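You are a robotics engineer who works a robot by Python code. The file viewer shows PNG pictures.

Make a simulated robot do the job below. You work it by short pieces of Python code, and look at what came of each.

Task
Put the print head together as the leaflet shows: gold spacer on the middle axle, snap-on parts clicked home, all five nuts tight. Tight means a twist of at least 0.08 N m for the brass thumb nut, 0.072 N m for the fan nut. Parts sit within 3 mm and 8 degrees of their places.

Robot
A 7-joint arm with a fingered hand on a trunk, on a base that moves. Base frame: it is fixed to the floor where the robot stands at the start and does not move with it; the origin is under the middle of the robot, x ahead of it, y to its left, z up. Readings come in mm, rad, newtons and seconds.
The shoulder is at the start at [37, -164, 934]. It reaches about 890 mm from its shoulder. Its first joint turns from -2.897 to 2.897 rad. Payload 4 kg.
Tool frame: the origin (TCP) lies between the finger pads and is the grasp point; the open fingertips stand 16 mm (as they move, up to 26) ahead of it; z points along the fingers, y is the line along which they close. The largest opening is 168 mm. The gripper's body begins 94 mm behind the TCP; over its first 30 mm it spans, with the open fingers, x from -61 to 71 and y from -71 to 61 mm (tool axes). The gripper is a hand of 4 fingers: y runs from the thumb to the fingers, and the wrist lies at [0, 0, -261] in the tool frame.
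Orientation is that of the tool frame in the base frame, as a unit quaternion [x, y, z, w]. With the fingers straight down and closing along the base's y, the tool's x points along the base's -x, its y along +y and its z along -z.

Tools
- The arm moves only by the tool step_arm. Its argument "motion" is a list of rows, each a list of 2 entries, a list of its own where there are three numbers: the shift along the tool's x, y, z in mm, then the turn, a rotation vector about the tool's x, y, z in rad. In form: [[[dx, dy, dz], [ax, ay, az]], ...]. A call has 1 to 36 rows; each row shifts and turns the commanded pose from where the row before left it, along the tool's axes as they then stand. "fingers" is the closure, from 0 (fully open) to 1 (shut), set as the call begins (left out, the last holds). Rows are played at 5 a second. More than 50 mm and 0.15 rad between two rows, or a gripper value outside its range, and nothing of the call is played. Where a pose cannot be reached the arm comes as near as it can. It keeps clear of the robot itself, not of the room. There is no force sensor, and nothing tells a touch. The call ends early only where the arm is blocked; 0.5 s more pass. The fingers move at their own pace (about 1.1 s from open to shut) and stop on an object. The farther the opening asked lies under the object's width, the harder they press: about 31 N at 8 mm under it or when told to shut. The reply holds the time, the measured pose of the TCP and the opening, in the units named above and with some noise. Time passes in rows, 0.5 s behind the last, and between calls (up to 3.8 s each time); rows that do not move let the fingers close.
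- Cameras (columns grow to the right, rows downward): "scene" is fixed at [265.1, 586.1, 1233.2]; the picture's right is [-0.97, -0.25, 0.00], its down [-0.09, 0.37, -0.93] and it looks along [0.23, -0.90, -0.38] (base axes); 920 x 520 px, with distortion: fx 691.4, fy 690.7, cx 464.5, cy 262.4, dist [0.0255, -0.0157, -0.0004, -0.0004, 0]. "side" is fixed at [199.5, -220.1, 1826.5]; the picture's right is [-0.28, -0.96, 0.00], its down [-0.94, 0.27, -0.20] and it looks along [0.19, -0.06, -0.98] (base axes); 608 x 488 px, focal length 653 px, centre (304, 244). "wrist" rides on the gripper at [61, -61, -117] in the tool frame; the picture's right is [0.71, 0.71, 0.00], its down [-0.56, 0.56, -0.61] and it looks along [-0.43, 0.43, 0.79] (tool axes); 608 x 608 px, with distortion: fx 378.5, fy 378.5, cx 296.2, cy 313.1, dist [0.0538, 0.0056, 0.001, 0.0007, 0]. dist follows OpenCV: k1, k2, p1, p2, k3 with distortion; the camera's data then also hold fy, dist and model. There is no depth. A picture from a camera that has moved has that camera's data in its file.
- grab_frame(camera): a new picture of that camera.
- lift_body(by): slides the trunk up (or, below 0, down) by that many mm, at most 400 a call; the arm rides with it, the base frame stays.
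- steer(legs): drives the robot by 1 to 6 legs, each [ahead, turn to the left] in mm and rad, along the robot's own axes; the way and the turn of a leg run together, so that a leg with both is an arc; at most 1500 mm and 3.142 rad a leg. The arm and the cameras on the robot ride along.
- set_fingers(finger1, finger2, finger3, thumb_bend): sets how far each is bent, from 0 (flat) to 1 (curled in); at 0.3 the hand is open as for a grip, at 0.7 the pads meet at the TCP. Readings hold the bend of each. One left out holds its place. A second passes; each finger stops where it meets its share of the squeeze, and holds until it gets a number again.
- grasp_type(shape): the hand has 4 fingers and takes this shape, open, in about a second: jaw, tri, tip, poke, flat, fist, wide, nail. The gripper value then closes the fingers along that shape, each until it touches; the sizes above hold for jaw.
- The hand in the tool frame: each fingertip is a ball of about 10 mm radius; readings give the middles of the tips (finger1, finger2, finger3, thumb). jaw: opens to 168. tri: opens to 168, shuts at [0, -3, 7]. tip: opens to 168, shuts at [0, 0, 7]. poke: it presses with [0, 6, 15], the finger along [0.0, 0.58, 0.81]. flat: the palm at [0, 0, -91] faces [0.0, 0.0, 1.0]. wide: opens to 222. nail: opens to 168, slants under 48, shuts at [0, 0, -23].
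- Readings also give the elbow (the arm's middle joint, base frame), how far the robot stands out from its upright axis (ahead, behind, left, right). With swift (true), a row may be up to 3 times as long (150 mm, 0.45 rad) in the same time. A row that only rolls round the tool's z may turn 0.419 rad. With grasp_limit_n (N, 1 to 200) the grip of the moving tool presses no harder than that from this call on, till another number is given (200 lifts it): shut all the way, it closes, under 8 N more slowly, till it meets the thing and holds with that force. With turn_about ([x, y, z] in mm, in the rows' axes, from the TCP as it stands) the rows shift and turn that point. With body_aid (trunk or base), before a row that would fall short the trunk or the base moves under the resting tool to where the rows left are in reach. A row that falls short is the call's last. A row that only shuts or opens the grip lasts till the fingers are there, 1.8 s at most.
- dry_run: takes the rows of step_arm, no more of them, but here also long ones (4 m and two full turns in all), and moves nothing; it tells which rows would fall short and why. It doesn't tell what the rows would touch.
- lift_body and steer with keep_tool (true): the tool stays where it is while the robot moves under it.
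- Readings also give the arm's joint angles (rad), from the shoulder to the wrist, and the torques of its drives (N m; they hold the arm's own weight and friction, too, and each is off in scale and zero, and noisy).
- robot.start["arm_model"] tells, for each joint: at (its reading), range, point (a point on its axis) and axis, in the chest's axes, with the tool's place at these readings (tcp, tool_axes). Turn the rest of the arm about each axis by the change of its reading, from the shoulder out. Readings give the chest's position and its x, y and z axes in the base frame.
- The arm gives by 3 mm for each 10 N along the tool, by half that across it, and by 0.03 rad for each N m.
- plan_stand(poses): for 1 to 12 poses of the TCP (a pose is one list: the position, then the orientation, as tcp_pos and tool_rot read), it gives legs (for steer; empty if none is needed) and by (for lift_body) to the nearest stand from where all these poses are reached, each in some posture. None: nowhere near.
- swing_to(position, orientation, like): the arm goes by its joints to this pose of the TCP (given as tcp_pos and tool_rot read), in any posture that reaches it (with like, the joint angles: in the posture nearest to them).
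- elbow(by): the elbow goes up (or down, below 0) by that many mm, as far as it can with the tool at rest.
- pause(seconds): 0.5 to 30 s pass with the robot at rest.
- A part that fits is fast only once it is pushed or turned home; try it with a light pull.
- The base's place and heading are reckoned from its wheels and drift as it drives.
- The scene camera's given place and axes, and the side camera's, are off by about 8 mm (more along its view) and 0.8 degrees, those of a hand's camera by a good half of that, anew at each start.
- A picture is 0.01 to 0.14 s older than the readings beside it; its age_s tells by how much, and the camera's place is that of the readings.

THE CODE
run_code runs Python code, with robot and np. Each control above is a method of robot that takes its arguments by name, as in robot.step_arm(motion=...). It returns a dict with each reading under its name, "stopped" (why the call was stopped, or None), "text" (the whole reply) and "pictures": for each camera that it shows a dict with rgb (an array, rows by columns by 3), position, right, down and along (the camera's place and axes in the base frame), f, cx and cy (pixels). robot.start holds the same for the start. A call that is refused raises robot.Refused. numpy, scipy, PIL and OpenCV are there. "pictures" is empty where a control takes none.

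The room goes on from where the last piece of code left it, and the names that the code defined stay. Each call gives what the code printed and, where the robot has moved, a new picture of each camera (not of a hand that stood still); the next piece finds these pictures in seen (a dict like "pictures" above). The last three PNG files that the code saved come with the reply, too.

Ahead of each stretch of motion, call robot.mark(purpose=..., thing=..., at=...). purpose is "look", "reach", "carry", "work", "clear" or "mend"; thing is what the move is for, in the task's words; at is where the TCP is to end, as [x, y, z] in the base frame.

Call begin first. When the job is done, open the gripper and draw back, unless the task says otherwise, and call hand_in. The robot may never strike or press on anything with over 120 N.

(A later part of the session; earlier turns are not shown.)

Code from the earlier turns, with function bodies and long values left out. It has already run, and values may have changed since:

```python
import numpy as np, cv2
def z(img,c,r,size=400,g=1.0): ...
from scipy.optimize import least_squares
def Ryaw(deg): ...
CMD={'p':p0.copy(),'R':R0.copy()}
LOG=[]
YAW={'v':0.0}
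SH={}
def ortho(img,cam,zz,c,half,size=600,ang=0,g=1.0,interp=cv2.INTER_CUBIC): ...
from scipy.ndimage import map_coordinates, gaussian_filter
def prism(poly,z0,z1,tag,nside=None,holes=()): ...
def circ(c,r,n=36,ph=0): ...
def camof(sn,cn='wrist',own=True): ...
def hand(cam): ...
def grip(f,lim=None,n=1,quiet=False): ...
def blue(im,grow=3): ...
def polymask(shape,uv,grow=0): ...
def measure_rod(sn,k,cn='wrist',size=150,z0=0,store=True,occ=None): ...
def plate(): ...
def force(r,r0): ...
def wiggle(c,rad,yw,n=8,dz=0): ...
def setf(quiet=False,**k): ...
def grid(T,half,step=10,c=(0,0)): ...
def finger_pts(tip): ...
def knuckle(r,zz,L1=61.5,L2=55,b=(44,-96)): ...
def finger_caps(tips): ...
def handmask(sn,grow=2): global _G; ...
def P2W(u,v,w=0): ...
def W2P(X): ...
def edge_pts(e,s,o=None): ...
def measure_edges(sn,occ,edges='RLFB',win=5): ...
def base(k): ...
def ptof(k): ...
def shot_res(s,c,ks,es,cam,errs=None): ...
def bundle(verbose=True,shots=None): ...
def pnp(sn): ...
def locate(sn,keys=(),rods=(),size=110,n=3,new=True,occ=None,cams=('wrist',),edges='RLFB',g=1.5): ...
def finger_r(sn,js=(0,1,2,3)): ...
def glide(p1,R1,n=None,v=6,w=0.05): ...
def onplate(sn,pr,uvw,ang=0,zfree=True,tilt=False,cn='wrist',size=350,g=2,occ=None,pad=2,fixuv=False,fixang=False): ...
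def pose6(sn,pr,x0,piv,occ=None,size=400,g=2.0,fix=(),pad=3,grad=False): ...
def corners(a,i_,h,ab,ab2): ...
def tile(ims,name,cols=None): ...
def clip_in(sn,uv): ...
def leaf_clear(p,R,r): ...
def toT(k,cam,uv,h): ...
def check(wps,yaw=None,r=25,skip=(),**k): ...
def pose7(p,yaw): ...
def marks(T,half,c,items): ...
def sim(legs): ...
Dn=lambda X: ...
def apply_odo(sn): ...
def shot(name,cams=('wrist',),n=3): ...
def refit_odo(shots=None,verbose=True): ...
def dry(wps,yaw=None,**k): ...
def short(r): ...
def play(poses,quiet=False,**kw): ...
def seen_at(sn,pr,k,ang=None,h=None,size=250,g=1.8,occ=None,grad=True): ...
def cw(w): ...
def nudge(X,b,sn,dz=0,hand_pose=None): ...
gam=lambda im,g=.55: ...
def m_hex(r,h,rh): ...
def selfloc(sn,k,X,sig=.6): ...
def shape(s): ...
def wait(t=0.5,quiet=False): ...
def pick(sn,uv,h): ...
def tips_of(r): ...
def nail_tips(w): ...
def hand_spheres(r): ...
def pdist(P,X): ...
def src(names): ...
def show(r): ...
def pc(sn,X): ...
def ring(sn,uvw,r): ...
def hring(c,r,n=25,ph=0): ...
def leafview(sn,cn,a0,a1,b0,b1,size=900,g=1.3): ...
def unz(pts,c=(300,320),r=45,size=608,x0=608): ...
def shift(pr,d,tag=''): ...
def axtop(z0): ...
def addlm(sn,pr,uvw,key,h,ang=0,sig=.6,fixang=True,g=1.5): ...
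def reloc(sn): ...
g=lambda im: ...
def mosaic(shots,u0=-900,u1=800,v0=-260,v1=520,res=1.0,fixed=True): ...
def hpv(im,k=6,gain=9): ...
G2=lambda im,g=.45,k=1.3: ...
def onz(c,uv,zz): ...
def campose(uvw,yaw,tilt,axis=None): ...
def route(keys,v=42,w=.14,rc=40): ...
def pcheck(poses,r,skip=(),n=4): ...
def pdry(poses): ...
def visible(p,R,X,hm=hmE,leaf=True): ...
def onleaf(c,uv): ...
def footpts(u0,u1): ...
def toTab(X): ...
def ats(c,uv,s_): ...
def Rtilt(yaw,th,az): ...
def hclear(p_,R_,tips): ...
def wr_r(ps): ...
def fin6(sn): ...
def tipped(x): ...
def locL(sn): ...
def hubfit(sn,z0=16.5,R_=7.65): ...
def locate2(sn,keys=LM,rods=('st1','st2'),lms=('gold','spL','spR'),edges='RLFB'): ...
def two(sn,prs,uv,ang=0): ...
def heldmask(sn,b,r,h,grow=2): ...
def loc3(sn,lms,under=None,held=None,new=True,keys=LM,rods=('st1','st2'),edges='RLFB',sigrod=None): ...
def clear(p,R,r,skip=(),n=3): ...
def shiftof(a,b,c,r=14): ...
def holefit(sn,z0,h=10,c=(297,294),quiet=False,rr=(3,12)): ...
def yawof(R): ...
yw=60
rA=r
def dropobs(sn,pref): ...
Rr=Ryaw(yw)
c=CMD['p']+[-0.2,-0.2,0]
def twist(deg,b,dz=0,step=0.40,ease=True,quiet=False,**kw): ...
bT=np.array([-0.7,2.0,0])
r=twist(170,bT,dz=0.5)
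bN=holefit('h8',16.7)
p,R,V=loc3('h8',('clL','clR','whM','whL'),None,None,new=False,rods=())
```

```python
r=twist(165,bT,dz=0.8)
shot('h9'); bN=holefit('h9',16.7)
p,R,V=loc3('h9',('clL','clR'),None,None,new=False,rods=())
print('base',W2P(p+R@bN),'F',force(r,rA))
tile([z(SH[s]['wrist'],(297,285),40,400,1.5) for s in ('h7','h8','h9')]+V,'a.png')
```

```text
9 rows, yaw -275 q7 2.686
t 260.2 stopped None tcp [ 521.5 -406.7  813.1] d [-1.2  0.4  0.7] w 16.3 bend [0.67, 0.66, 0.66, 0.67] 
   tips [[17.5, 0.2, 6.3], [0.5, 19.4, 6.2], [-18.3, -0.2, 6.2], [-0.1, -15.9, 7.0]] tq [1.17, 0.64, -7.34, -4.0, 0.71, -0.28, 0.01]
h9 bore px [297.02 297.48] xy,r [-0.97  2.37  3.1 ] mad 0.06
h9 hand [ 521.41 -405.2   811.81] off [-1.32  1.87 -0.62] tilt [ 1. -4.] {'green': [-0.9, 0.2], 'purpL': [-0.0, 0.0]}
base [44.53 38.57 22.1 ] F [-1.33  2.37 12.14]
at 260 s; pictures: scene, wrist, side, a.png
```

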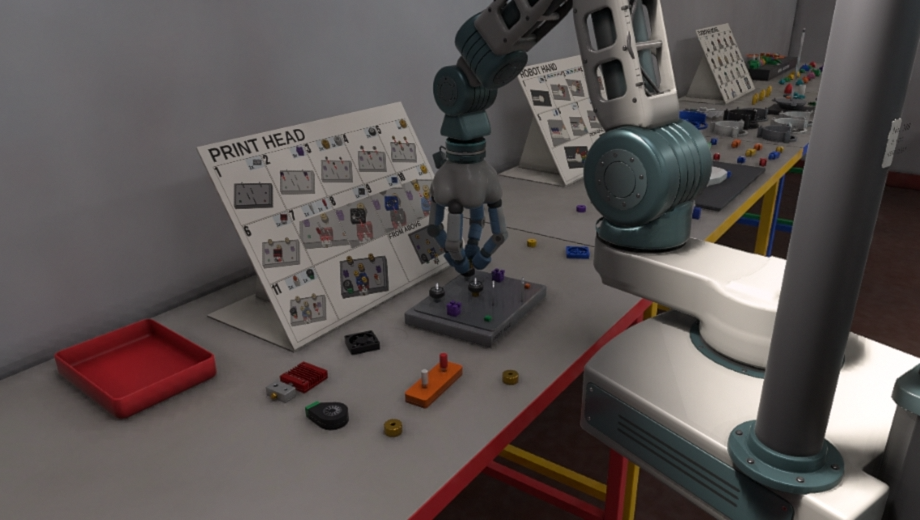

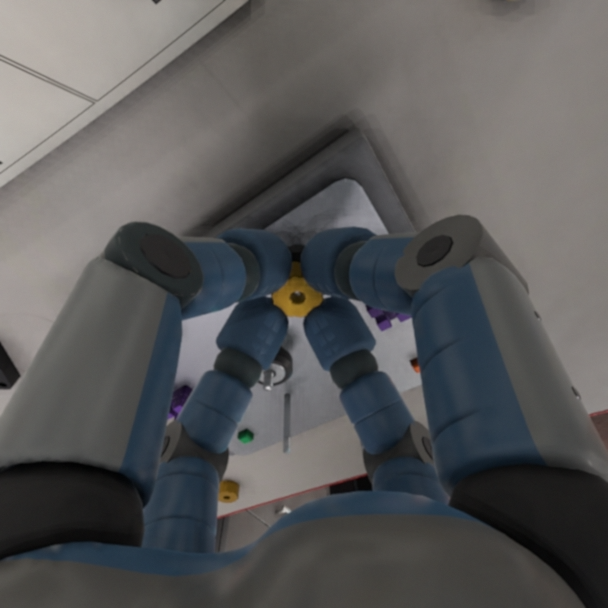

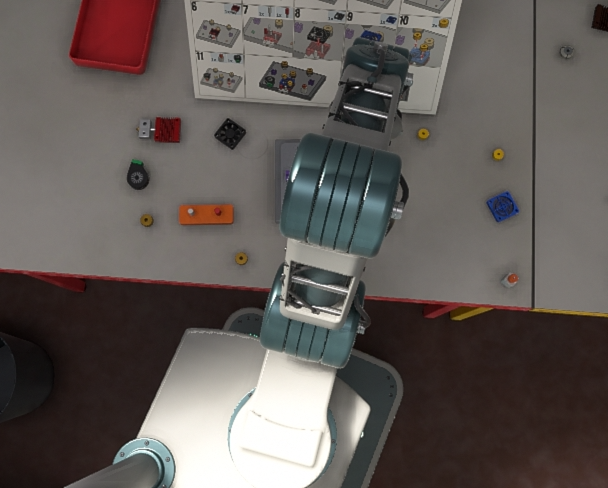

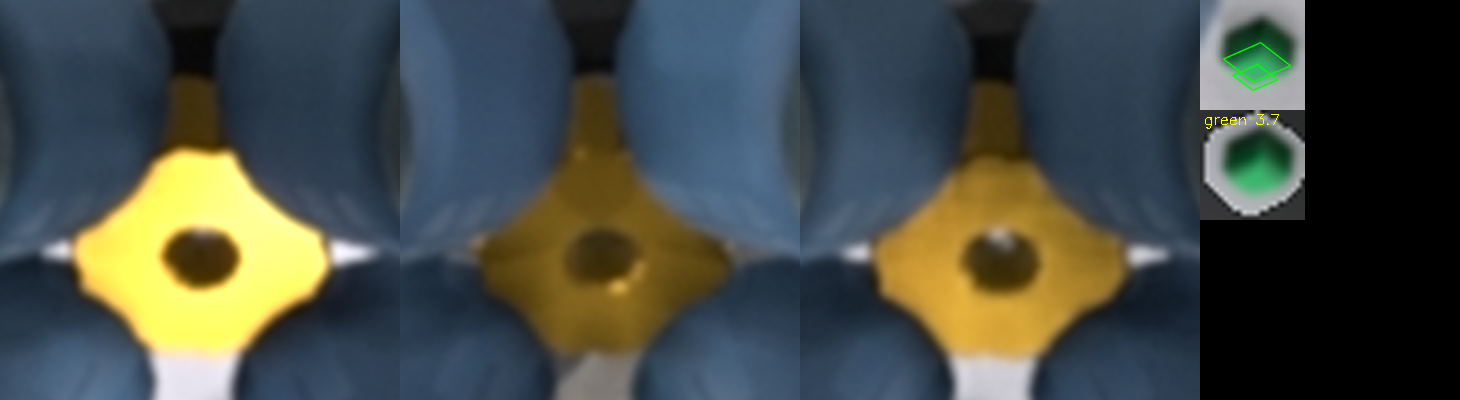

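```python
r=grip(cw(30),30); shot('h10')
r=twist(-335,bT,dz=0.5,step=.415)
shot('h11')
prN=[prism(circ((0,0),10.15,36),0,10,'c',3,holes=[circ((0,0),2.9,24)])]
VV=[]
for s in ('h10','h11'):
    p,R,V=loc3(s,('clL',),None,None,new=False,rods=())
    y,v=onplate(s,prN,(45.25,39.65,23),zfree=True,fixang=True,fixuv=True,size=250,g=1.5,occ=blue(SH[s]['wrist'],1),pad=3); VV.append(v)
tile([z(SH[s]['wrist'],(297,285),40,500,1.6) for s in ('h10','h11')]+VV,'a.png')
```

```text
t 261.1 stopped None tcp [ 521.1 -409.4  812. ] d [-1.6 -2.3 -0.4] w 31.3 bend [0.63, 0.63, 0.63, 0.63] 
   tips [[23.5, -0.1, 5.3], [0.1, 24.9, 5.8], [-25.1, 0.3, 6.2], [-0.5, -25.4, 6.4]] tq [0.28, -0.12, -9.02, -4.67, 0.08, -0.17, 0.0]
16 rows, yaw 60 q7 -2.869
t 264.7 stopped None tcp [ 521. -410.  812.] d [-1.2 -2.2  0.1] w 31.2 bend [0.63, 0.63, 0.63, 0.63] 
   tips [[23.4, -0.6, 6.5], [0.1, 24.9, 5.8], [-25.1, 0.3, 6.2], [-0.5, -25.4, 6.4]] tq [0.5, -0.3, -10.79, -4.89, -0.02, -0.16, 0.02]
h10 hand [ 521.34 -405.42  810.04] off [-1.39  1.65 -2.4 ] tilt [-0. -7.] {'orange': [0.1, -0.3], 'green': [-0.4, 0.1]}
h10 wrist uvw [45.25 39.65 24.2 ] yaw/tilt [0. 0. 0.] sd [0.08] rms 11.2
h11 hand [ 521.42 -406.64  810.58] off [-0.76  1.17 -1.36] tilt [-4. -7.] {'green': [-0.6, 0.0], 'purpL': [0.2, 0.2]}
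h11 wrist uvw [45.25 39.65 24.2 ] yaw/tilt [0. 0. 0.] sd [0.06] rms 15.7
at 265 s; pictures: scene, wrist, side, a.png
```

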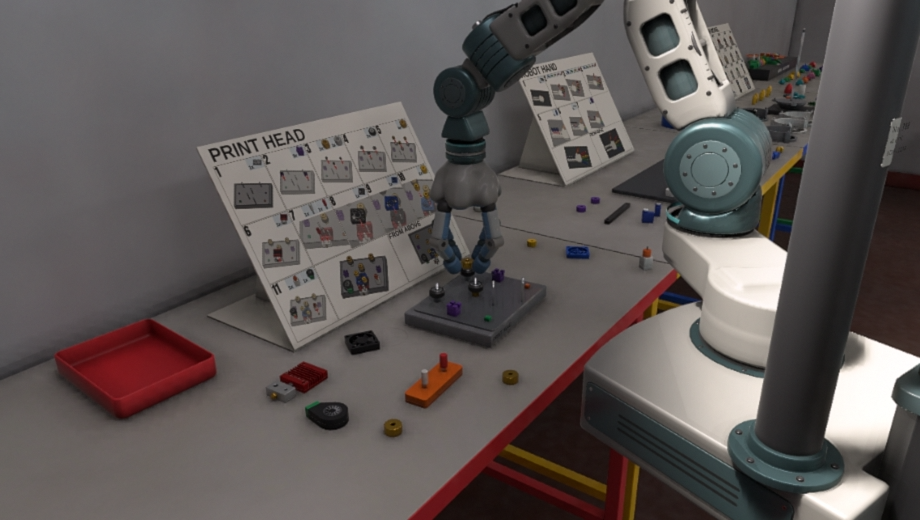

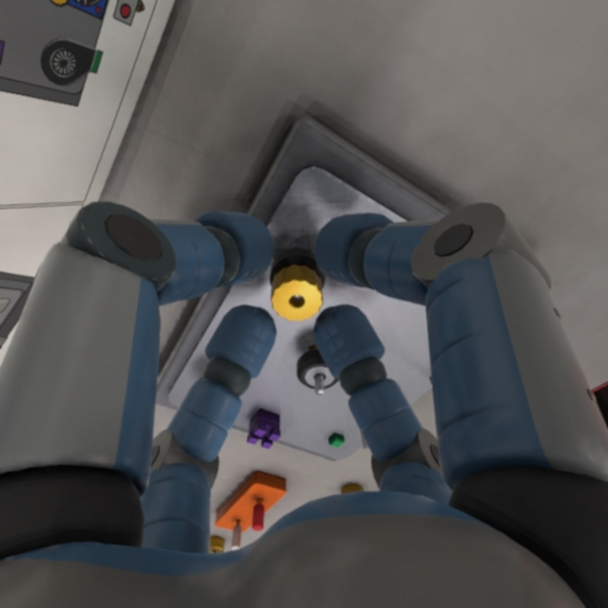

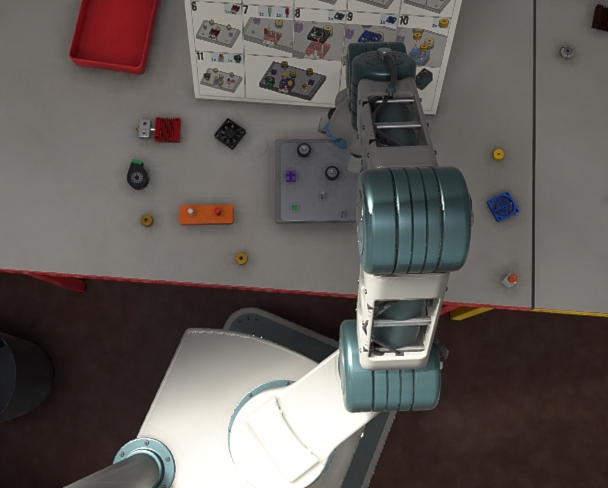

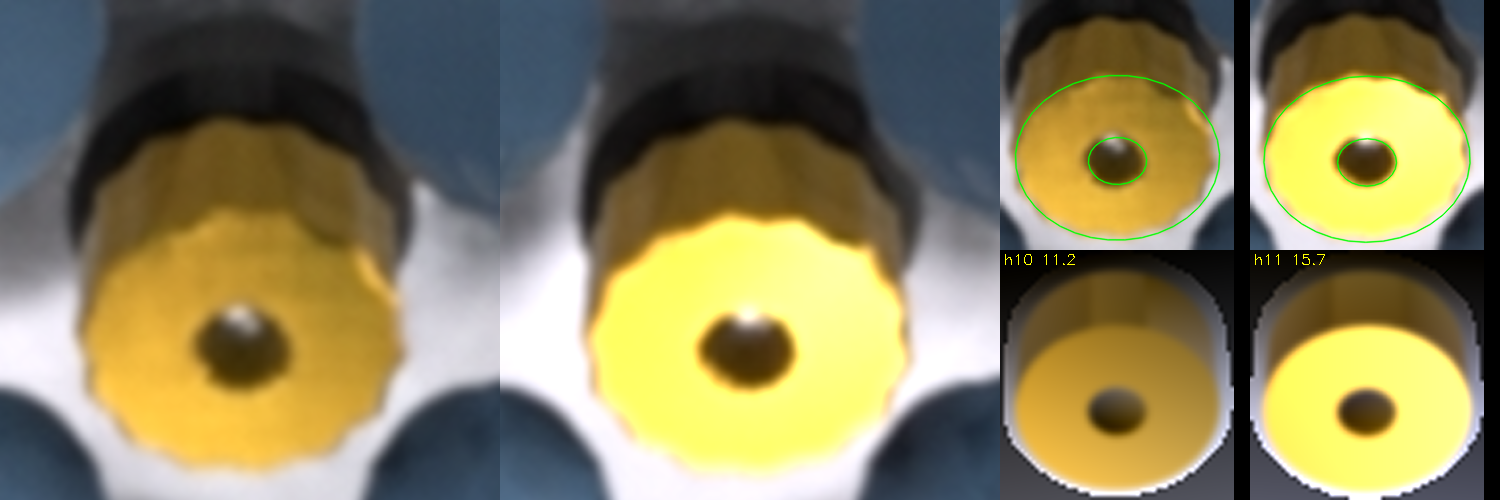

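```python
r=grip(1.0,6,n=1); 
r=twist(340,bT,dz=1.0,step=.415); shot('h12'); holefit('h12',13.5)
r=grip(cw(30),30)
r=twist(-340,bT,dz=0,step=.415)
shot('h13'); VV=[]
for s in ('h11','h13'):
    p,R,V=loc3(s,('clL',),None,None,new=False,rods=())
    y,v=onplate(s,prN,(45.25,39.65,23),zfree=True,fixang=True,fixuv=True,size=250,g=1.5,occ=blue(SH[s]['wrist'],1),pad=3); VV.append(v)
tile([z(SH[s]['wrist'],(297,285),40,500,1.6) for s in ('h11','h12','h13')],'a.png')
```

```text
t 266.1 stopped None tcp [ 520.6 -409.5  811.5] d [-1.6 -1.7 -0.4] w 14.8 bend [0.67, 0.66, 0.66, 0.66] 
   tips [[17.1, 0.3, 7.9], [0.4, 17.7, 6.8], [-16.2, 0.0, 6.8], [0.5, -15.9, 6.1]] tq [0.38, 0.1, -11.42, -5.82, 0.08, -0.36, -0.03]
16 rows, yaw -280 q7 2.772
t 269.7 stopped None tcp [ 520.2 -408.4  810. ] d [-2.4 -1.2 -0.9] w 15.4 bend [0.67, 0.66, 0.66, 0.66] 
   tips [[15.7, -0.2, 7.8], [0.4, 17.7, 6.8], [-16.2, 0.0, 6.8], [0.5, -15.9, 6.1]] tq [0.14, -0.04, -8.3, -4.62, -0.19, -0.16, 0.0]
h12 bore px [295.61 301.22] xy,r [-1.   1.6  3.1] mad 0.06
t 270.6 stopped None tcp [ 521.8 -408.2  808.6] d [-0.8 -1.  -2.3] w 31.3 bend [0.63, 0.63, 0.63, 0.62] 
   tips [[24.8, -0.5, 6.1], [-0.3, 25.3, 6.0], [-24.1, 0.0, 6.6], [0.4, -23.8, 6.8]] tq [0.76, -0.05, -9.3, -4.69, 0.05, -0.12, -0.06]
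16 rows, yaw 60 q7 -2.875
t 274.2 stopped None tcp [ 519.9 -408.6  811.4] d [-2.3 -0.8  0.5] w 31.2 bend [0.63, 0.63, 0.63, 0.62] 
   tips [[25.3, 0.3, 7.0], [-0.3, 25.3, 6.0], [-24.1, 0.0, 6.6], [-0.3, -24.9, 6.1]] tq [0.82, 0.09, -11.31, -5.01, -0.04, -0.09, 0.03]
h11 hand [ 521.42 -406.64  810.58] off [-0.76  1.17 -1.35] tilt [-4. -7.] {'green': [-0.6, 0.0], 'purpL': [0.2, 0.2]}
h11 wrist uvw [45.25 39.65 24.21] yaw/tilt [0. 0. 0.] sd [0.06] rms 15.7
h13 hand [ 521.05 -405.61  809.46] off [-1.13  2.19 -1.48] tilt [-6. -4.] {'green': [-0.5, -0.2], 'purpL': [0.4, 0.2]}
h13 wrist uvw [45.25 39.65 23.6 ] yaw/tilt [0. 0. 0.] sd [0.06] rms 14.7
at 274 s; pictures: scene, wrist, side, a.png
```

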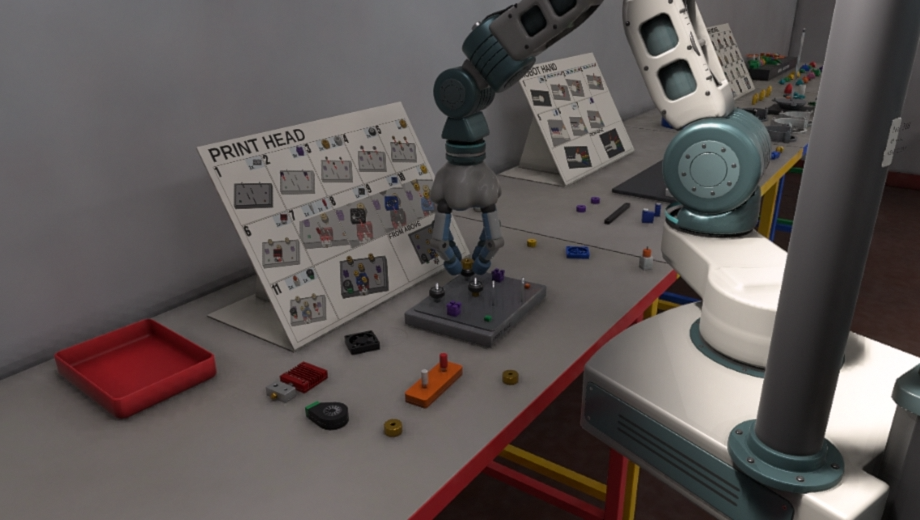

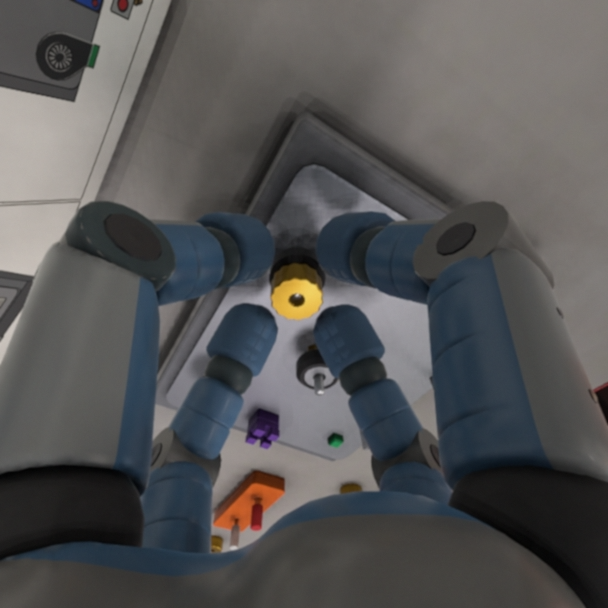

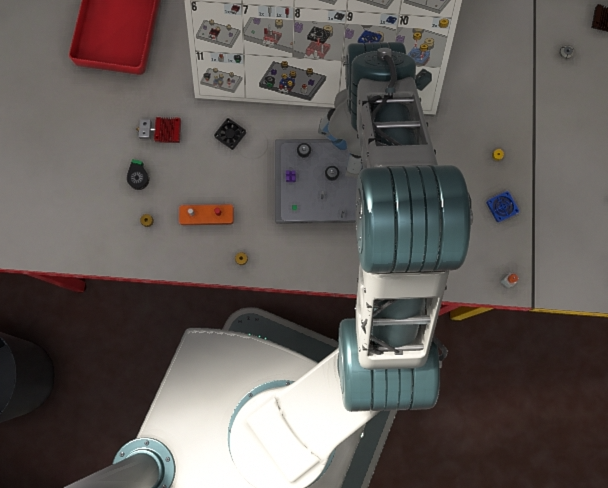

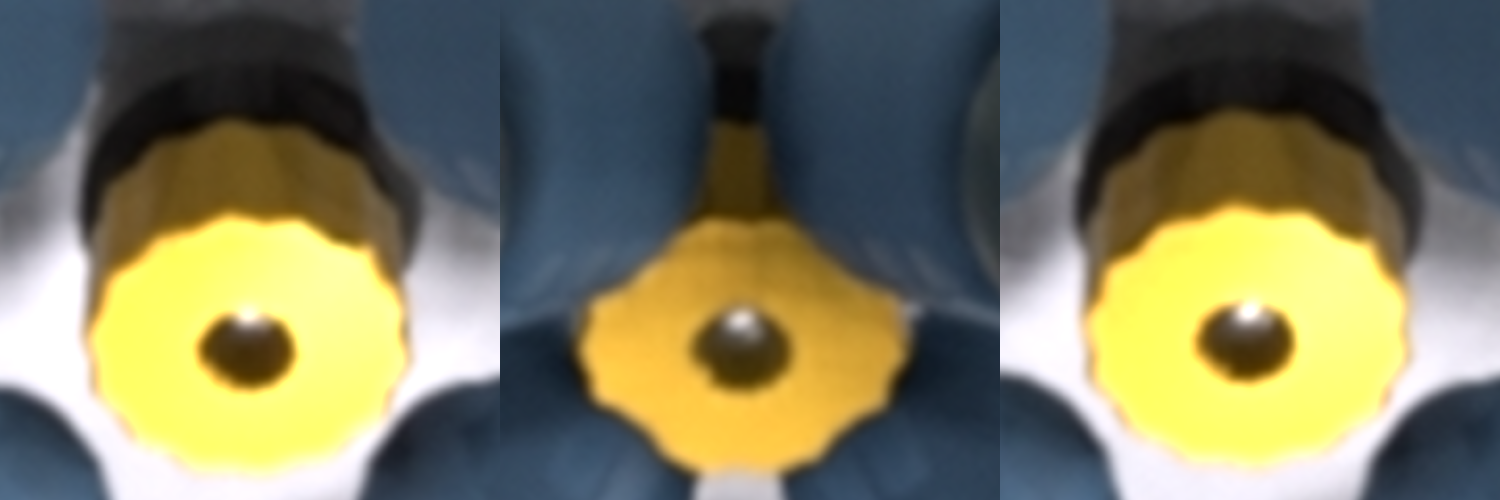

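```python
def stir(c,nloop,a=7.0,m=10,dz=0,pw=3.5):
    "open fingertips circle round the nut, each in turn rolling its rim clockwise"
    y=np.radians(YAW['v']); N=int(round(nloop*m)); P=[]
    for i in range(N+1):
        ph=2*np.pi*i/m+np.pi/4; rr=a/(abs(np.cos(ph))**pw+abs(np.sin(ph))**pw)**(1/pw)
        P.append((np.array(c)+[rr*np.cos(ph+y),rr*np.sin(ph+y),-dz*i/N],CMD['R']))
    P.append((np.array(c)+[0,0,-dz],CMD['R']))
    return P
def nuth(s,uv,w0,lms=('clL','clR'),pr=None):
    p,R,V=loc3(s,lms,None,None,new=False,rods=())
    y,v=onplate(s,pr or prN,(*uv,w0),zfree=True,fixang=True,fixuv=True,size=250,g=1.5,occ=blue(SH[s]['wrist'],1),pad=3); return y[2],p,R
p,R=hand(camof('h13')); off=np.mean([hand(camof(s))[0]-SH[s]['log']['cmd'][0] for s in ('h11','h13','h5','h6')],0)
cc=P2W(45.25,39.65,28.3)-Ryaw(60)@np.array([0,0.6,6.5])-off; print(cc,CMD['p'],off)
poses=stir(cc,3,a=7.0,m=10); print(len(poses),pcheck(poses,25,skip=('axR','whR'),n=3))
r=play(poses); shot('h14'); nuth('h14',(45.25,39.65),22.5)
tile([z(SH[s]['wrist'],(297,285),40,500,1.6) for s in ('h13','h14')],'a.png')
```

```text
[ 521.35 -406.77  809.44] [ 522.18 -407.8   810.94] [-0.84  1.39 -1.64]
32 [(7.0, 'purpR'), (10.8, 'whM'), (15.4, 'axM')]
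t 281.1 stopped None tcp [ 520.  -407.4  809.5] d [-1.3 -0.6  0.1] w 30.4 bend [0.62, 0.63, 0.63, 0.63] 
   tips [[25.3, 0.3, 7.0], [0.0, 24.7, 5.9], [-24.3, -0.4, 5.8], [0.4, -24.2, 7.4]] tq [0.6, 0.4, -10.98, -5.31, 0.16, -0.03, -0.06]
h14 hand [ 520.27 -404.54  807.96] off [-1.08  2.23 -1.49] tilt [-7. -4.] {'green': [-0.7, -0.1], 'purpL': [0.2, 0.5]}
h14 wrist uvw [45.25 39.65 23.55] yaw/tilt [0. 0. 0.] sd [0.06] rms 13.6
at 281 s; pictures: scene, wrist, side, a.png
```

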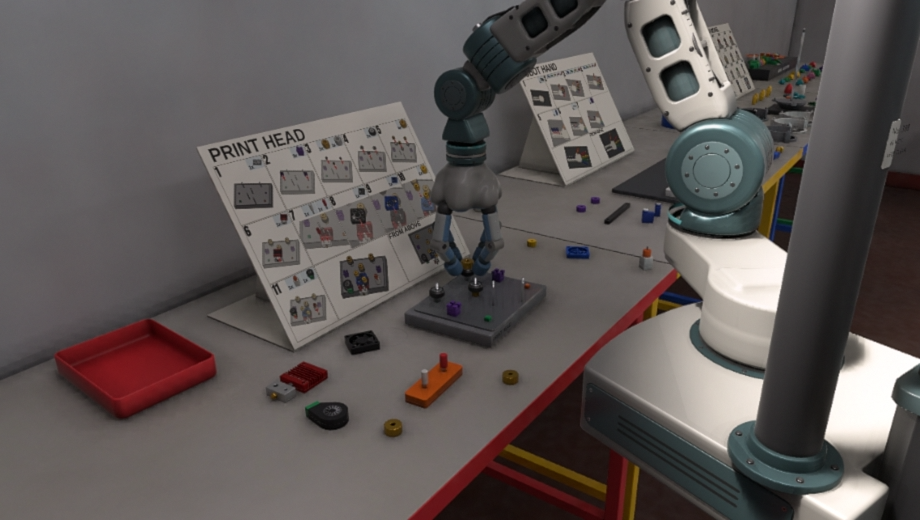

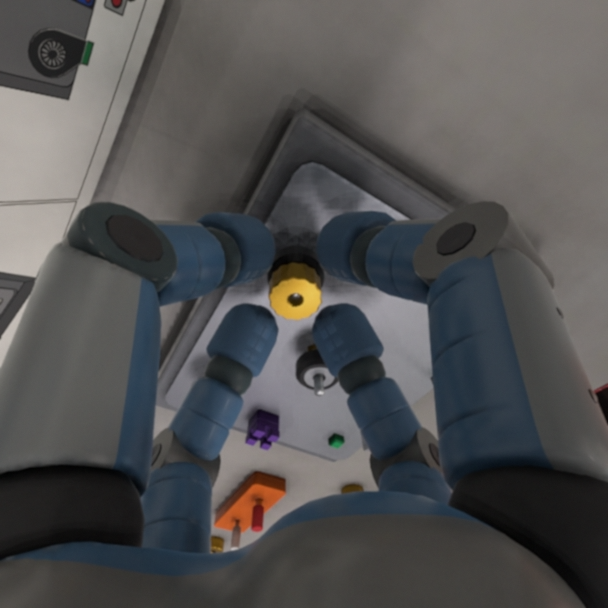

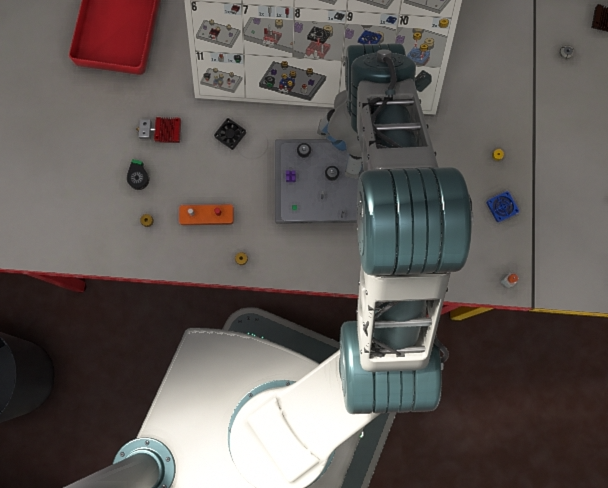

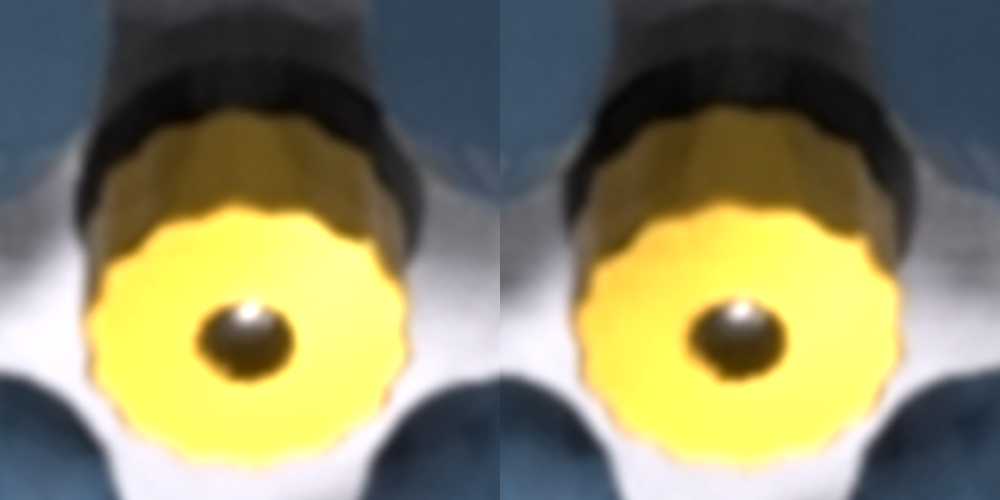

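```python
def lobes(sn,uv,wtop,N=None,r0=8.5,r1=11.8,quiet=False):
    "rim of the nut's top face against the angle (plate frame): lobe count and phase"
    im=SH[sn]['wrist']['f32']; cam=camof(sn); Yl=(im[...,0]+im[...,1])/2-im[...,2]; bl=blue(SH[sn]['wrist'],1)
    A=np.linspace(0,2*np.pi,180,endpoint=False); rr=np.arange(r0,r1,.05); out=[]
    for a in A:
        q=cam.proj(np.array([P2W(uv[0]+r_*np.cos(a),uv[1]+r_*np.sin(a),wtop) for r_ in rr])); pr_=map_coordinates(Yl,[q[:,1],q[:,0]],order=1); g=np.gradient(gaussian_filter(pr_,4)); j=g.argmin()
        out.append(rr[j] if not bl[int(q[j,1]),int(q[j,0])] and 2<j<len(rr)-3 else np.nan)
    out=np.array(out); ok=np.isfinite(out); res={}
    for n in ([N] if N else range(8,21)):
        M=np.stack([np.ones_like(A),np.cos(A),np.sin(A),np.cos(2*A),np.sin(2*A),np.cos(n*A),np.sin(n*A)],1)[ok]
        co=least_squares(lambda x:M@x-out[ok],np.linalg.lstsq(M,out[ok],rcond=None)[0],loss='cauchy',f_scale=.15).x; res[n]=(np.hypot(*co[5:]),np.degrees(np.arctan2(co[6],co[5]))/n%(360/n),co[:3])
    n=max(res,key=lambda k:res[k][0])
    if not quiet: print(sn,'lobes',n,'amp %.2f phase %.1f'%res[n][:2],'r,du,dv',res[n][2].round(2),'n',ok.sum())
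    return res[n][1]
for s,w_ in (('h10',34.2),('h11',34.2),('h13',33.6),('h14',33.6)): lobes(s,(45.25,39.65),w_)
r0=LOG[-1]['r']; y=np.radians(60); ex=np.array([np.cos(y),np.sin(y),0]); ey=np.array([-np.sin(y),np.cos(y),0]); cc=CMD['p']+[0.1,-0.5,0]
r=play([(cc+ex*3+ey*3,CMD['R']),(cc+ex*4+ey*7,CMD['R']),(cc+ex*1+ey*8,CMD['R']),(cc-ex*2+ey*8,CMD['R'])]); print('F',force(r,r0))
shot('h15'); w_,p,R=nuth('h15',(45.25,39.65),23.5); lobes('h15',(45.25,39.65),33.6); print('nut in hand',(P2W(45.25,39.65,28)-p)@R)
tile([z(SH[s]['wrist'],(297,290),50,500,1.6) for s in ('h14','h15')],'a.png')
```

```text
h10 lobes 14 amp 0.14 phase 10.6 r,du,dv [ 9.85 -0.11  0.46] n 180
h11 lobes 14 amp 0.15 phase 11.4 r,du,dv [9.75 0.22 0.33] n 180
h13 lobes 14 amp 0.18 phase 10.0 r,du,dv [9.75 0.18 0.26] n 180
h14 lobes 14 amp 0.17 phase 9.9 r,du,dv [9.73 0.14 0.29] n 180
t 282.2 stopped None tcp [ 512.1 -405.5  807.9] d [-1.4 -0.5 -1.5] w 30.4 bend [0.62, 0.63, 0.63, 0.63] 
   tips [[25.3, 0.3, 7.0], [0.0, 24.7, 5.9], [-24.3, -0.4, 5.8], [-0.4, -24.9, 7.0]] tq [1.17, 0.29, -10.48, -4.45, 0.08, 0.29, -0.01]
F [ 1.73 -0.21  0.44]
h15 hand [ 513.38 -403.29  807.26] off [-0.14  1.71 -2.19] tilt [-7. -4.] {'green': [-0.8, 0.3], 'purpL': [-0.2, 0.9]}
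h15 wrist uvw [45.25 39.65 22.65] yaw/tilt [0. 0. 0.] sd [0.1] rms 19.0
h15 lobes 14 amp 0.17 phase 9.8 r,du,dv [9.86 0.34 0.41] n 180
nut in hand [-1.82 -6.64  6.22]
at 282 s; pictures: scene, wrist, side, a.png
```

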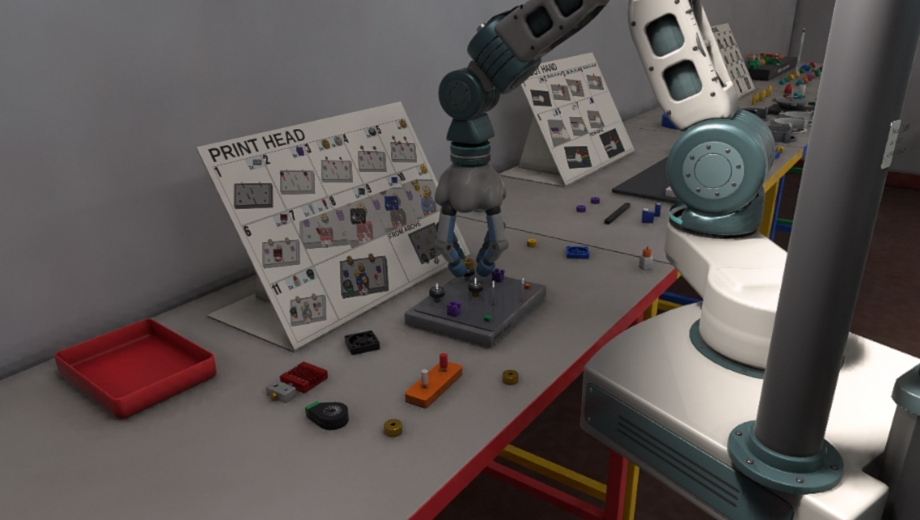

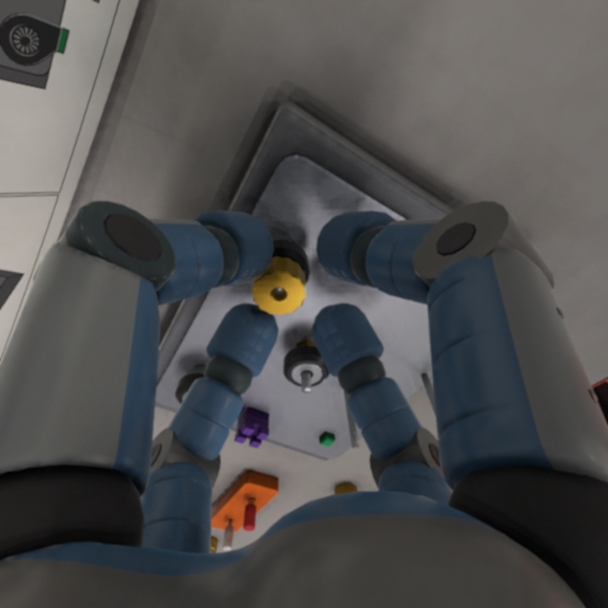

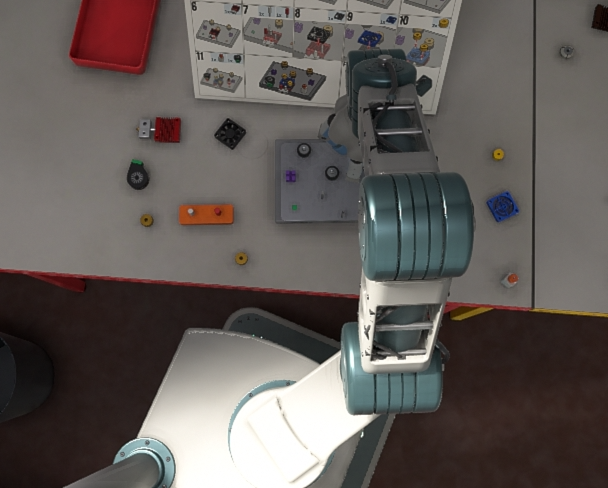

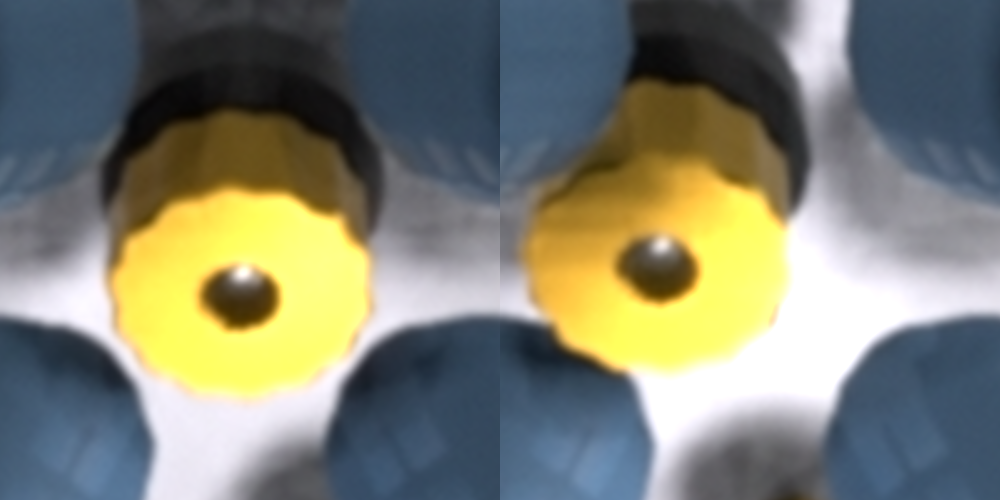

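```python
for s,w_ in (('h6',36.8),('h7',34.9),('h8',33.8),('h9',34.2)): lobes(s,(45.25,39.65),w_,N=14)
loc3('h12',(),None,None,new=False,rods=()); lobes('h12',(45.25,39.65),33.6,N=14)
import matplotlib
def prof(s,uv=(45.25,39.65),w0=19.5):
    cam=camof(s); C=P2W(*uv,w0); d=cam.t-C; d[2]=0; d/=np.linalg.norm(d); e=np.cross([0,0,1],d); t=np.arange(-26,22,.1)
    q=[cam.proj(C+t[:,None]*d+k*e) for k in (-.6,0,.6)]; im=SH[s]['wrist']['f32']
    return t,np.mean([np.stack([map_coordinates(im[...,c],[a[:,1],a[:,0]],order=3) for c in range(3)],1) for a in q],0)
for s in ('h7','h9','h10','h11','h12','h13','h14','h8'):
    t,P=prof(s); Yl=(P[:,0]+P[:,1])/2-P[:,2]; L=P.mean(1)
    def edge(v,a,b,sg):
        g=np.gradient(gaussian_filter(v,3))*sg; m=(t>a)&(t<b); gg=np.clip(g[m]-.5*g[m].max(),0,None); return (t[m]*gg).sum()/gg.sum()
    far=edge(Yl,-25,-17,1); bas=edge(Yl,5,10,-1); sh=edge(np.log(L+3),9.3,13,1); b1=edge(Yl,-15,-10,-1); b2=edge(Yl,-9,-5,1)
    print(s,'far %.2f bore %.2f base %.2f shoulder %.2f | sh-base %.2f sh-bore %.2f sh-far %.2f'%(far,(b1+b2)/2,bas,sh,sh-bas,sh-(b1+b2)/2,sh-far))
tile([ortho(SH[s]['wrist'],camof(s),773+34.2,P2W(45.25,39.65,0),14,350,-15.72,1.3) for s in ('h7','h8','h9','h10','h11','h12','h13','h15')],'a.png',4)
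```

```text
h6 lobes 14 amp 0.10 phase 17.8 r,du,dv [ 9.72 -0.12  0.52] n 151
h7 lobes 14 amp 0.12 phase 14.3 r,du,dv [ 9.75 -0.08  0.11] n 154
h8 lobes 14 amp 0.28 phase 23.4 r,du,dv [ 9.93 -0.54 -0.34] n 133
h9 lobes 14 amp 0.08 phase 8.8 r,du,dv [ 9.44 -0.08  0.35] n 151
h12 hand [ 521.17 -405.71  809.05] off [-1.48  1.52 -1.88] tilt [-3. -5.] {'green': [-0.3, -0.2]}
h12 lobes 14 amp 0.13 phase 10.0 r,du,dv [9.81 0.01 0.26] n 180
Traceback (most recent call last):
  File "code207", line 3, in <module>
    import matplotlib
ModuleNotFoundError: No module named 'matplotlib'
at 282 s; pictures: none, as the robot has not moved
```

```python
def prof(s,uv=(45.25,39.65),w0=19.5):
    cam=camof(s); C=P2W(*uv,w0); d=cam.t-C; d[2]=0; d/=np.linalg.norm(d); e=np.cross([0,0,1],d); t=np.arange(-26,22,.1)
    q=[cam.proj(C+t[:,None]*d+k*e) for k in (-.6,0,.6)]; im=SH[s]['wrist']['f32']
    return t,np.mean([np.stack([map_coordinates(im[...,c],[a[:,1],a[:,0]],order=3) for c in range(3)],1) for a in q],0)
def gapof(s,uv=(45.25,39.65),sh_=0):
    t,P=prof(s,uv); Yl=(P[:,0]+P[:,1])/2-P[:,2]; L=P.mean(1)
    def edge(v,a,b,sg):
        g=np.gradient(gaussian_filter(v,3))*sg; m=(t>a)&(t<b); gg=np.clip(g[m]-.5*g[m].max(),0,None); return (t[m]*gg).sum()/gg.sum()
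    far=edge(Yl,-25,-16,1); bas=edge(Yl,5,11,-1); sh=edge(np.log(L+3),9.6,13,1); b1=edge(Yl,-15+sh_,-9.5+sh_,-1); b2=edge(Yl,-9+sh_,-4.5+sh_,1)
    print(s,'far %.2f bore %.2f base %.2f shoulder %.2f | sh-base %.2f sh-bore %.2f sh-far %.2f'%(far,(b1+b2)/2,bas,sh,sh-bas,sh-(b1+b2)/2,sh-far))
for s in ('h7','h9','h10','h11','h12','h13','h14','h8'): gapof(s)
tile([ortho(SH[s]['wrist'],camof(s),773+34.2,P2W(45.25,39.65,0),14,350,-15.72,1.3) for s in ('h7','h8','h9','h10','h11','h12','h13','h15')],'a.png',4)
```

```text
h7 far -21.93 bore -11.06 base 7.20 shoulder 11.96 | sh-base 4.76 sh-bore 23.02 sh-far 33.89
h9 far -21.03 bore -10.35 base 7.80 shoulder 12.10 | sh-base 4.30 sh-bore 22.45 sh-far 33.12
h10 far -21.66 bore -10.70 base 7.44 shoulder 11.55 | sh-base 4.11 sh-bore 22.26 sh-far 33.21
h11 far -21.45 bore -10.50 base 7.85 shoulder 12.17 | sh-base 4.32 sh-bore 22.67 sh-far 33.62
h12 far -20.88 bore -10.13 base 7.90 shoulder 12.11 | sh-base 4.20 sh-bore 22.23 sh-far 32.99
h13 far -21.07 bore -10.14 base 8.27 shoulder 12.10 | sh-base 3.83 sh-bore 22.23 sh-far 33.17
h14 far -21.11 bore -10.12 base 8.17 shoulder 12.03 | sh-base 3.86 sh-bore 22.15 sh-far 33.14
h8 far -21.05 bore -10.10 base 7.62 shoulder 10.01 | sh-base 2.39 sh-bore 20.12 sh-far 31.06
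at 282 s; pictures: a.png
```

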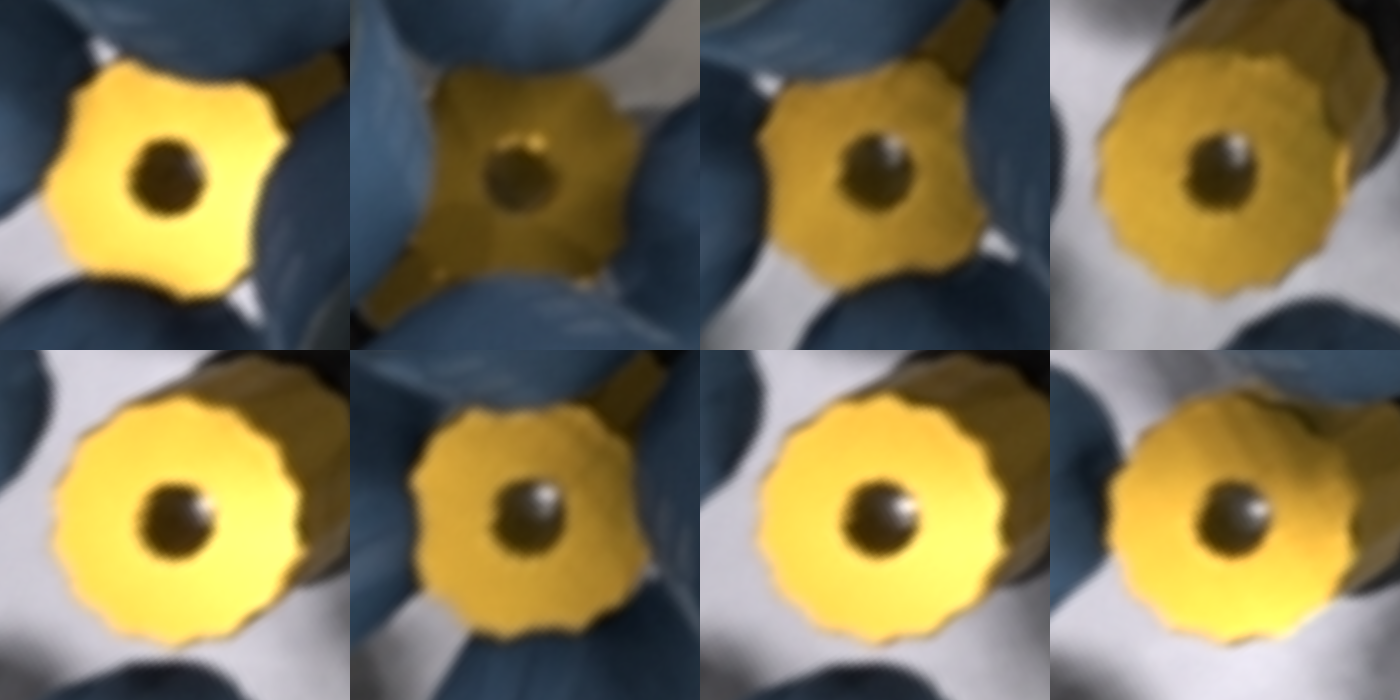

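```python
def stir(c,nloop,a=9.3,m=10,dz=0,pw=3.0,ph0=45,home=True):
    "open fingertips circle round the nut, each in turn rolling its rim clockwise"
    y=np.radians(YAW['v']); N=int(round(nloop*m)); P=[]
    for i in range(N+1):
        ph=2*np.pi*i/m+np.radians(ph0); rr=a/(abs(np.cos(ph))**pw+abs(np.sin(ph))**pw)**(1/pw)
        P.append((np.array(c)+[rr*np.cos(ph+y),rr*np.sin(ph+y),-dz*i/N],CMD['R']))
    if home: P.append((np.array(c)+[0,0,-dz],CMD['R']))
    return P
poses=stir(cc,2,a=9.5,m=12,ph0=135)
r=play(poses); shot('h16'); nuth('h16',(45.25,39.65),22.5); gapof('h16'); lobes('h16',(45.25,39.65),33)
tile([z(SH[s]['wrist'],(297,285),40,500,1.6) for s in ('h14','h16')],'a.png')
```

```text
t 287.8 stopped None tcp [ 520.1 -408.9  808.7] d [-1.3 -1.6 -0.7] w 29.9 bend [0.63, 0.63, 0.63, 0.63] 
   tips [[25.3, 0.3, 7.0], [0.1, 24.0, 6.8], [-24.8, 0.0, 7.2], [0.6, -23.8, 6.8]] tq [0.58, -0.31, -11.62, -4.77, 0.12, -0.2, 0.02]
h16 hand [ 520.08 -406.41  807.25] off [-1.37  0.86 -2.19] tilt [-7. -5.] {'green': [-0.6, -0.2], 'purpL': [0.2, 0.5]}
h16 wrist uvw [45.25 39.65 23.6 ] yaw/tilt [0. 0. 0.] sd [0.07] rms 17.0
h16 far -21.23 bore -10.53 base 8.03 shoulder 9.71 | sh-base 1.69 sh-bore 20.24 sh-far 30.94
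h16 lobes 14 amp 0.16 phase 22.9 r,du,dv [ 9.83 -0.23 -0.06] n 180
at 288 s; pictures: scene, wrist, side, a.png
```

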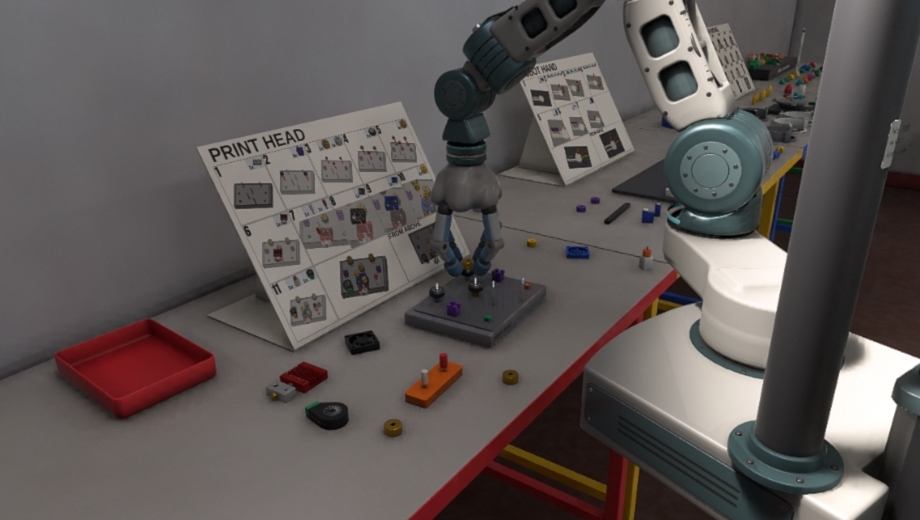

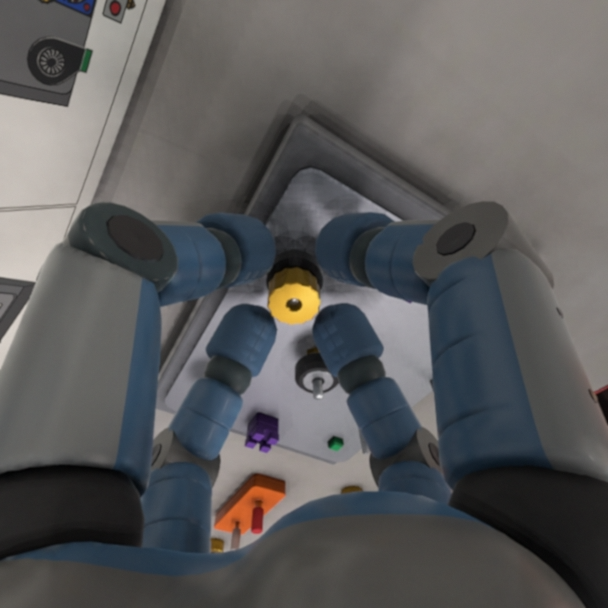

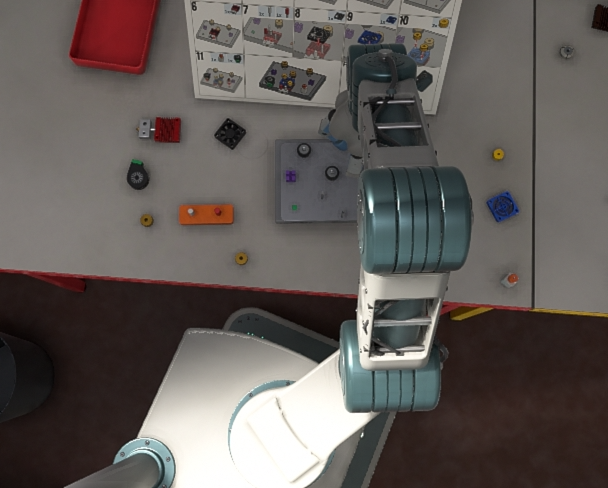

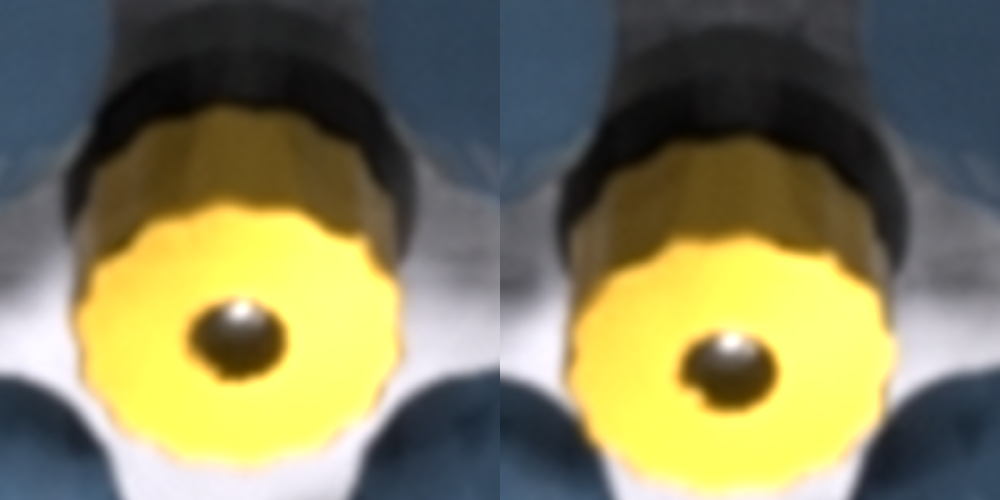

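```python
def twist(deg,b,dz=0,step=0.415,pre=0,quiet=False,shift=(0,0),**kw):
    "turn clockwise (deg>0) about the point b of the hand, sinking by dz; pre rows let the fingers move first"
    tot=np.radians(deg); ab=[float(b[0]),float(b[1]),0.0]; n=1
    while True:
        sp=np.minimum(1,np.minimum(np.arange(1,n+1)/1.6,np.arange(n,0,-1)/1.6)); f=sp/sp.sum()
        if abs(tot)*f.max()<=step: break
        n+=1
    rows=[[[0.,0.,0.],[0.,0.,0.]]]*pre; a0=0
    for a in f:
        s_=Ryaw(YAW['v']-deg*a0).T@np.array([shift[0],shift[1],-dz])*a; rows.append([[float(v) for v in s_],[0.,0.,float(tot*a)]]); a0+=a
    r=robot.step_arm(motion=rows,turn_about=ab,**kw)
    C=CMD['p']+CMD['R']@np.array(ab); YAW['v']-=deg; CMD['R']=Ryaw(YAW['v']); CMD['p']=C-CMD['R']@np.array(ab)+[shift[0],shift[1],-dz]
    LOG.append({'cmd':(CMD['p'].copy(),CMD['R'].copy()),'r':{k:v for k,v in r.items() if k!='pictures'}})
    if short(r): show(r); raise RuntimeError('fell short')
    if not quiet: print('t',r['time_s'],'yaw',YAW['v'],'q7',r['joint angles'][6],'d',np.round(np.array(r['tcp_pos'])-CMD['p'],1),'w',r['grip_width'],'tq7',r['joint torques'][6])
    return r
p,R=hand(camof('h16')); bT=(P2W(45.25,39.65,28)-p)@R; print('axle in hand',bT); bT=np.array([bT[0],bT[1],0])*.6
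r=twist(347,bT,dz=0.7,pre=1,fingers=1.0,grasp_limit_n=6); shot('h17')
r=twist(-347,bT,dz=-0.3,pre=1,fingers=cw(29),grasp_limit_n=30); shot('h18')
nuth('h18',(45.25,39.65),22.5); lobes('h18',(45.25,39.65),33,N=14); gapof('h18')
tile([z(SH[s]['wrist'],(297,285),40,400,1.6) for s in ('h16','h17','h18')],'a.png')
```

```text
axle in hand [-1.15  0.72  6.24]
t 292.8 yaw -287 q7 2.885 d [-1.4  0.   0.6] w 14.7 tq7 -0.01
t 297.9 yaw 60 q7 -2.868 d [-1.7  0.5  0.5] w 27.2 tq7 0.01
h18 hand [ 520.02 -405.39  807.19] off [-1.43  1.88 -1.85] tilt [-3. -4.] {'green': [-0.5, -0.3], 'purpL': [0.3, 0.4]}
h18 wrist uvw [45.25 39.65 22.75] yaw/tilt [0. 0. 0.] sd [0.07] rms 17.3
h18 lobes 14 amp 0.16 phase 10.5 r,du,dv [9.73 0.28 0.15] n 180
h18 far -20.50 bore -9.74 base 8.56 shoulder 12.47 | sh-base 3.90 sh-bore 22.20 sh-far 32.97
at 298 s; pictures: scene, wrist, side, a.png
```

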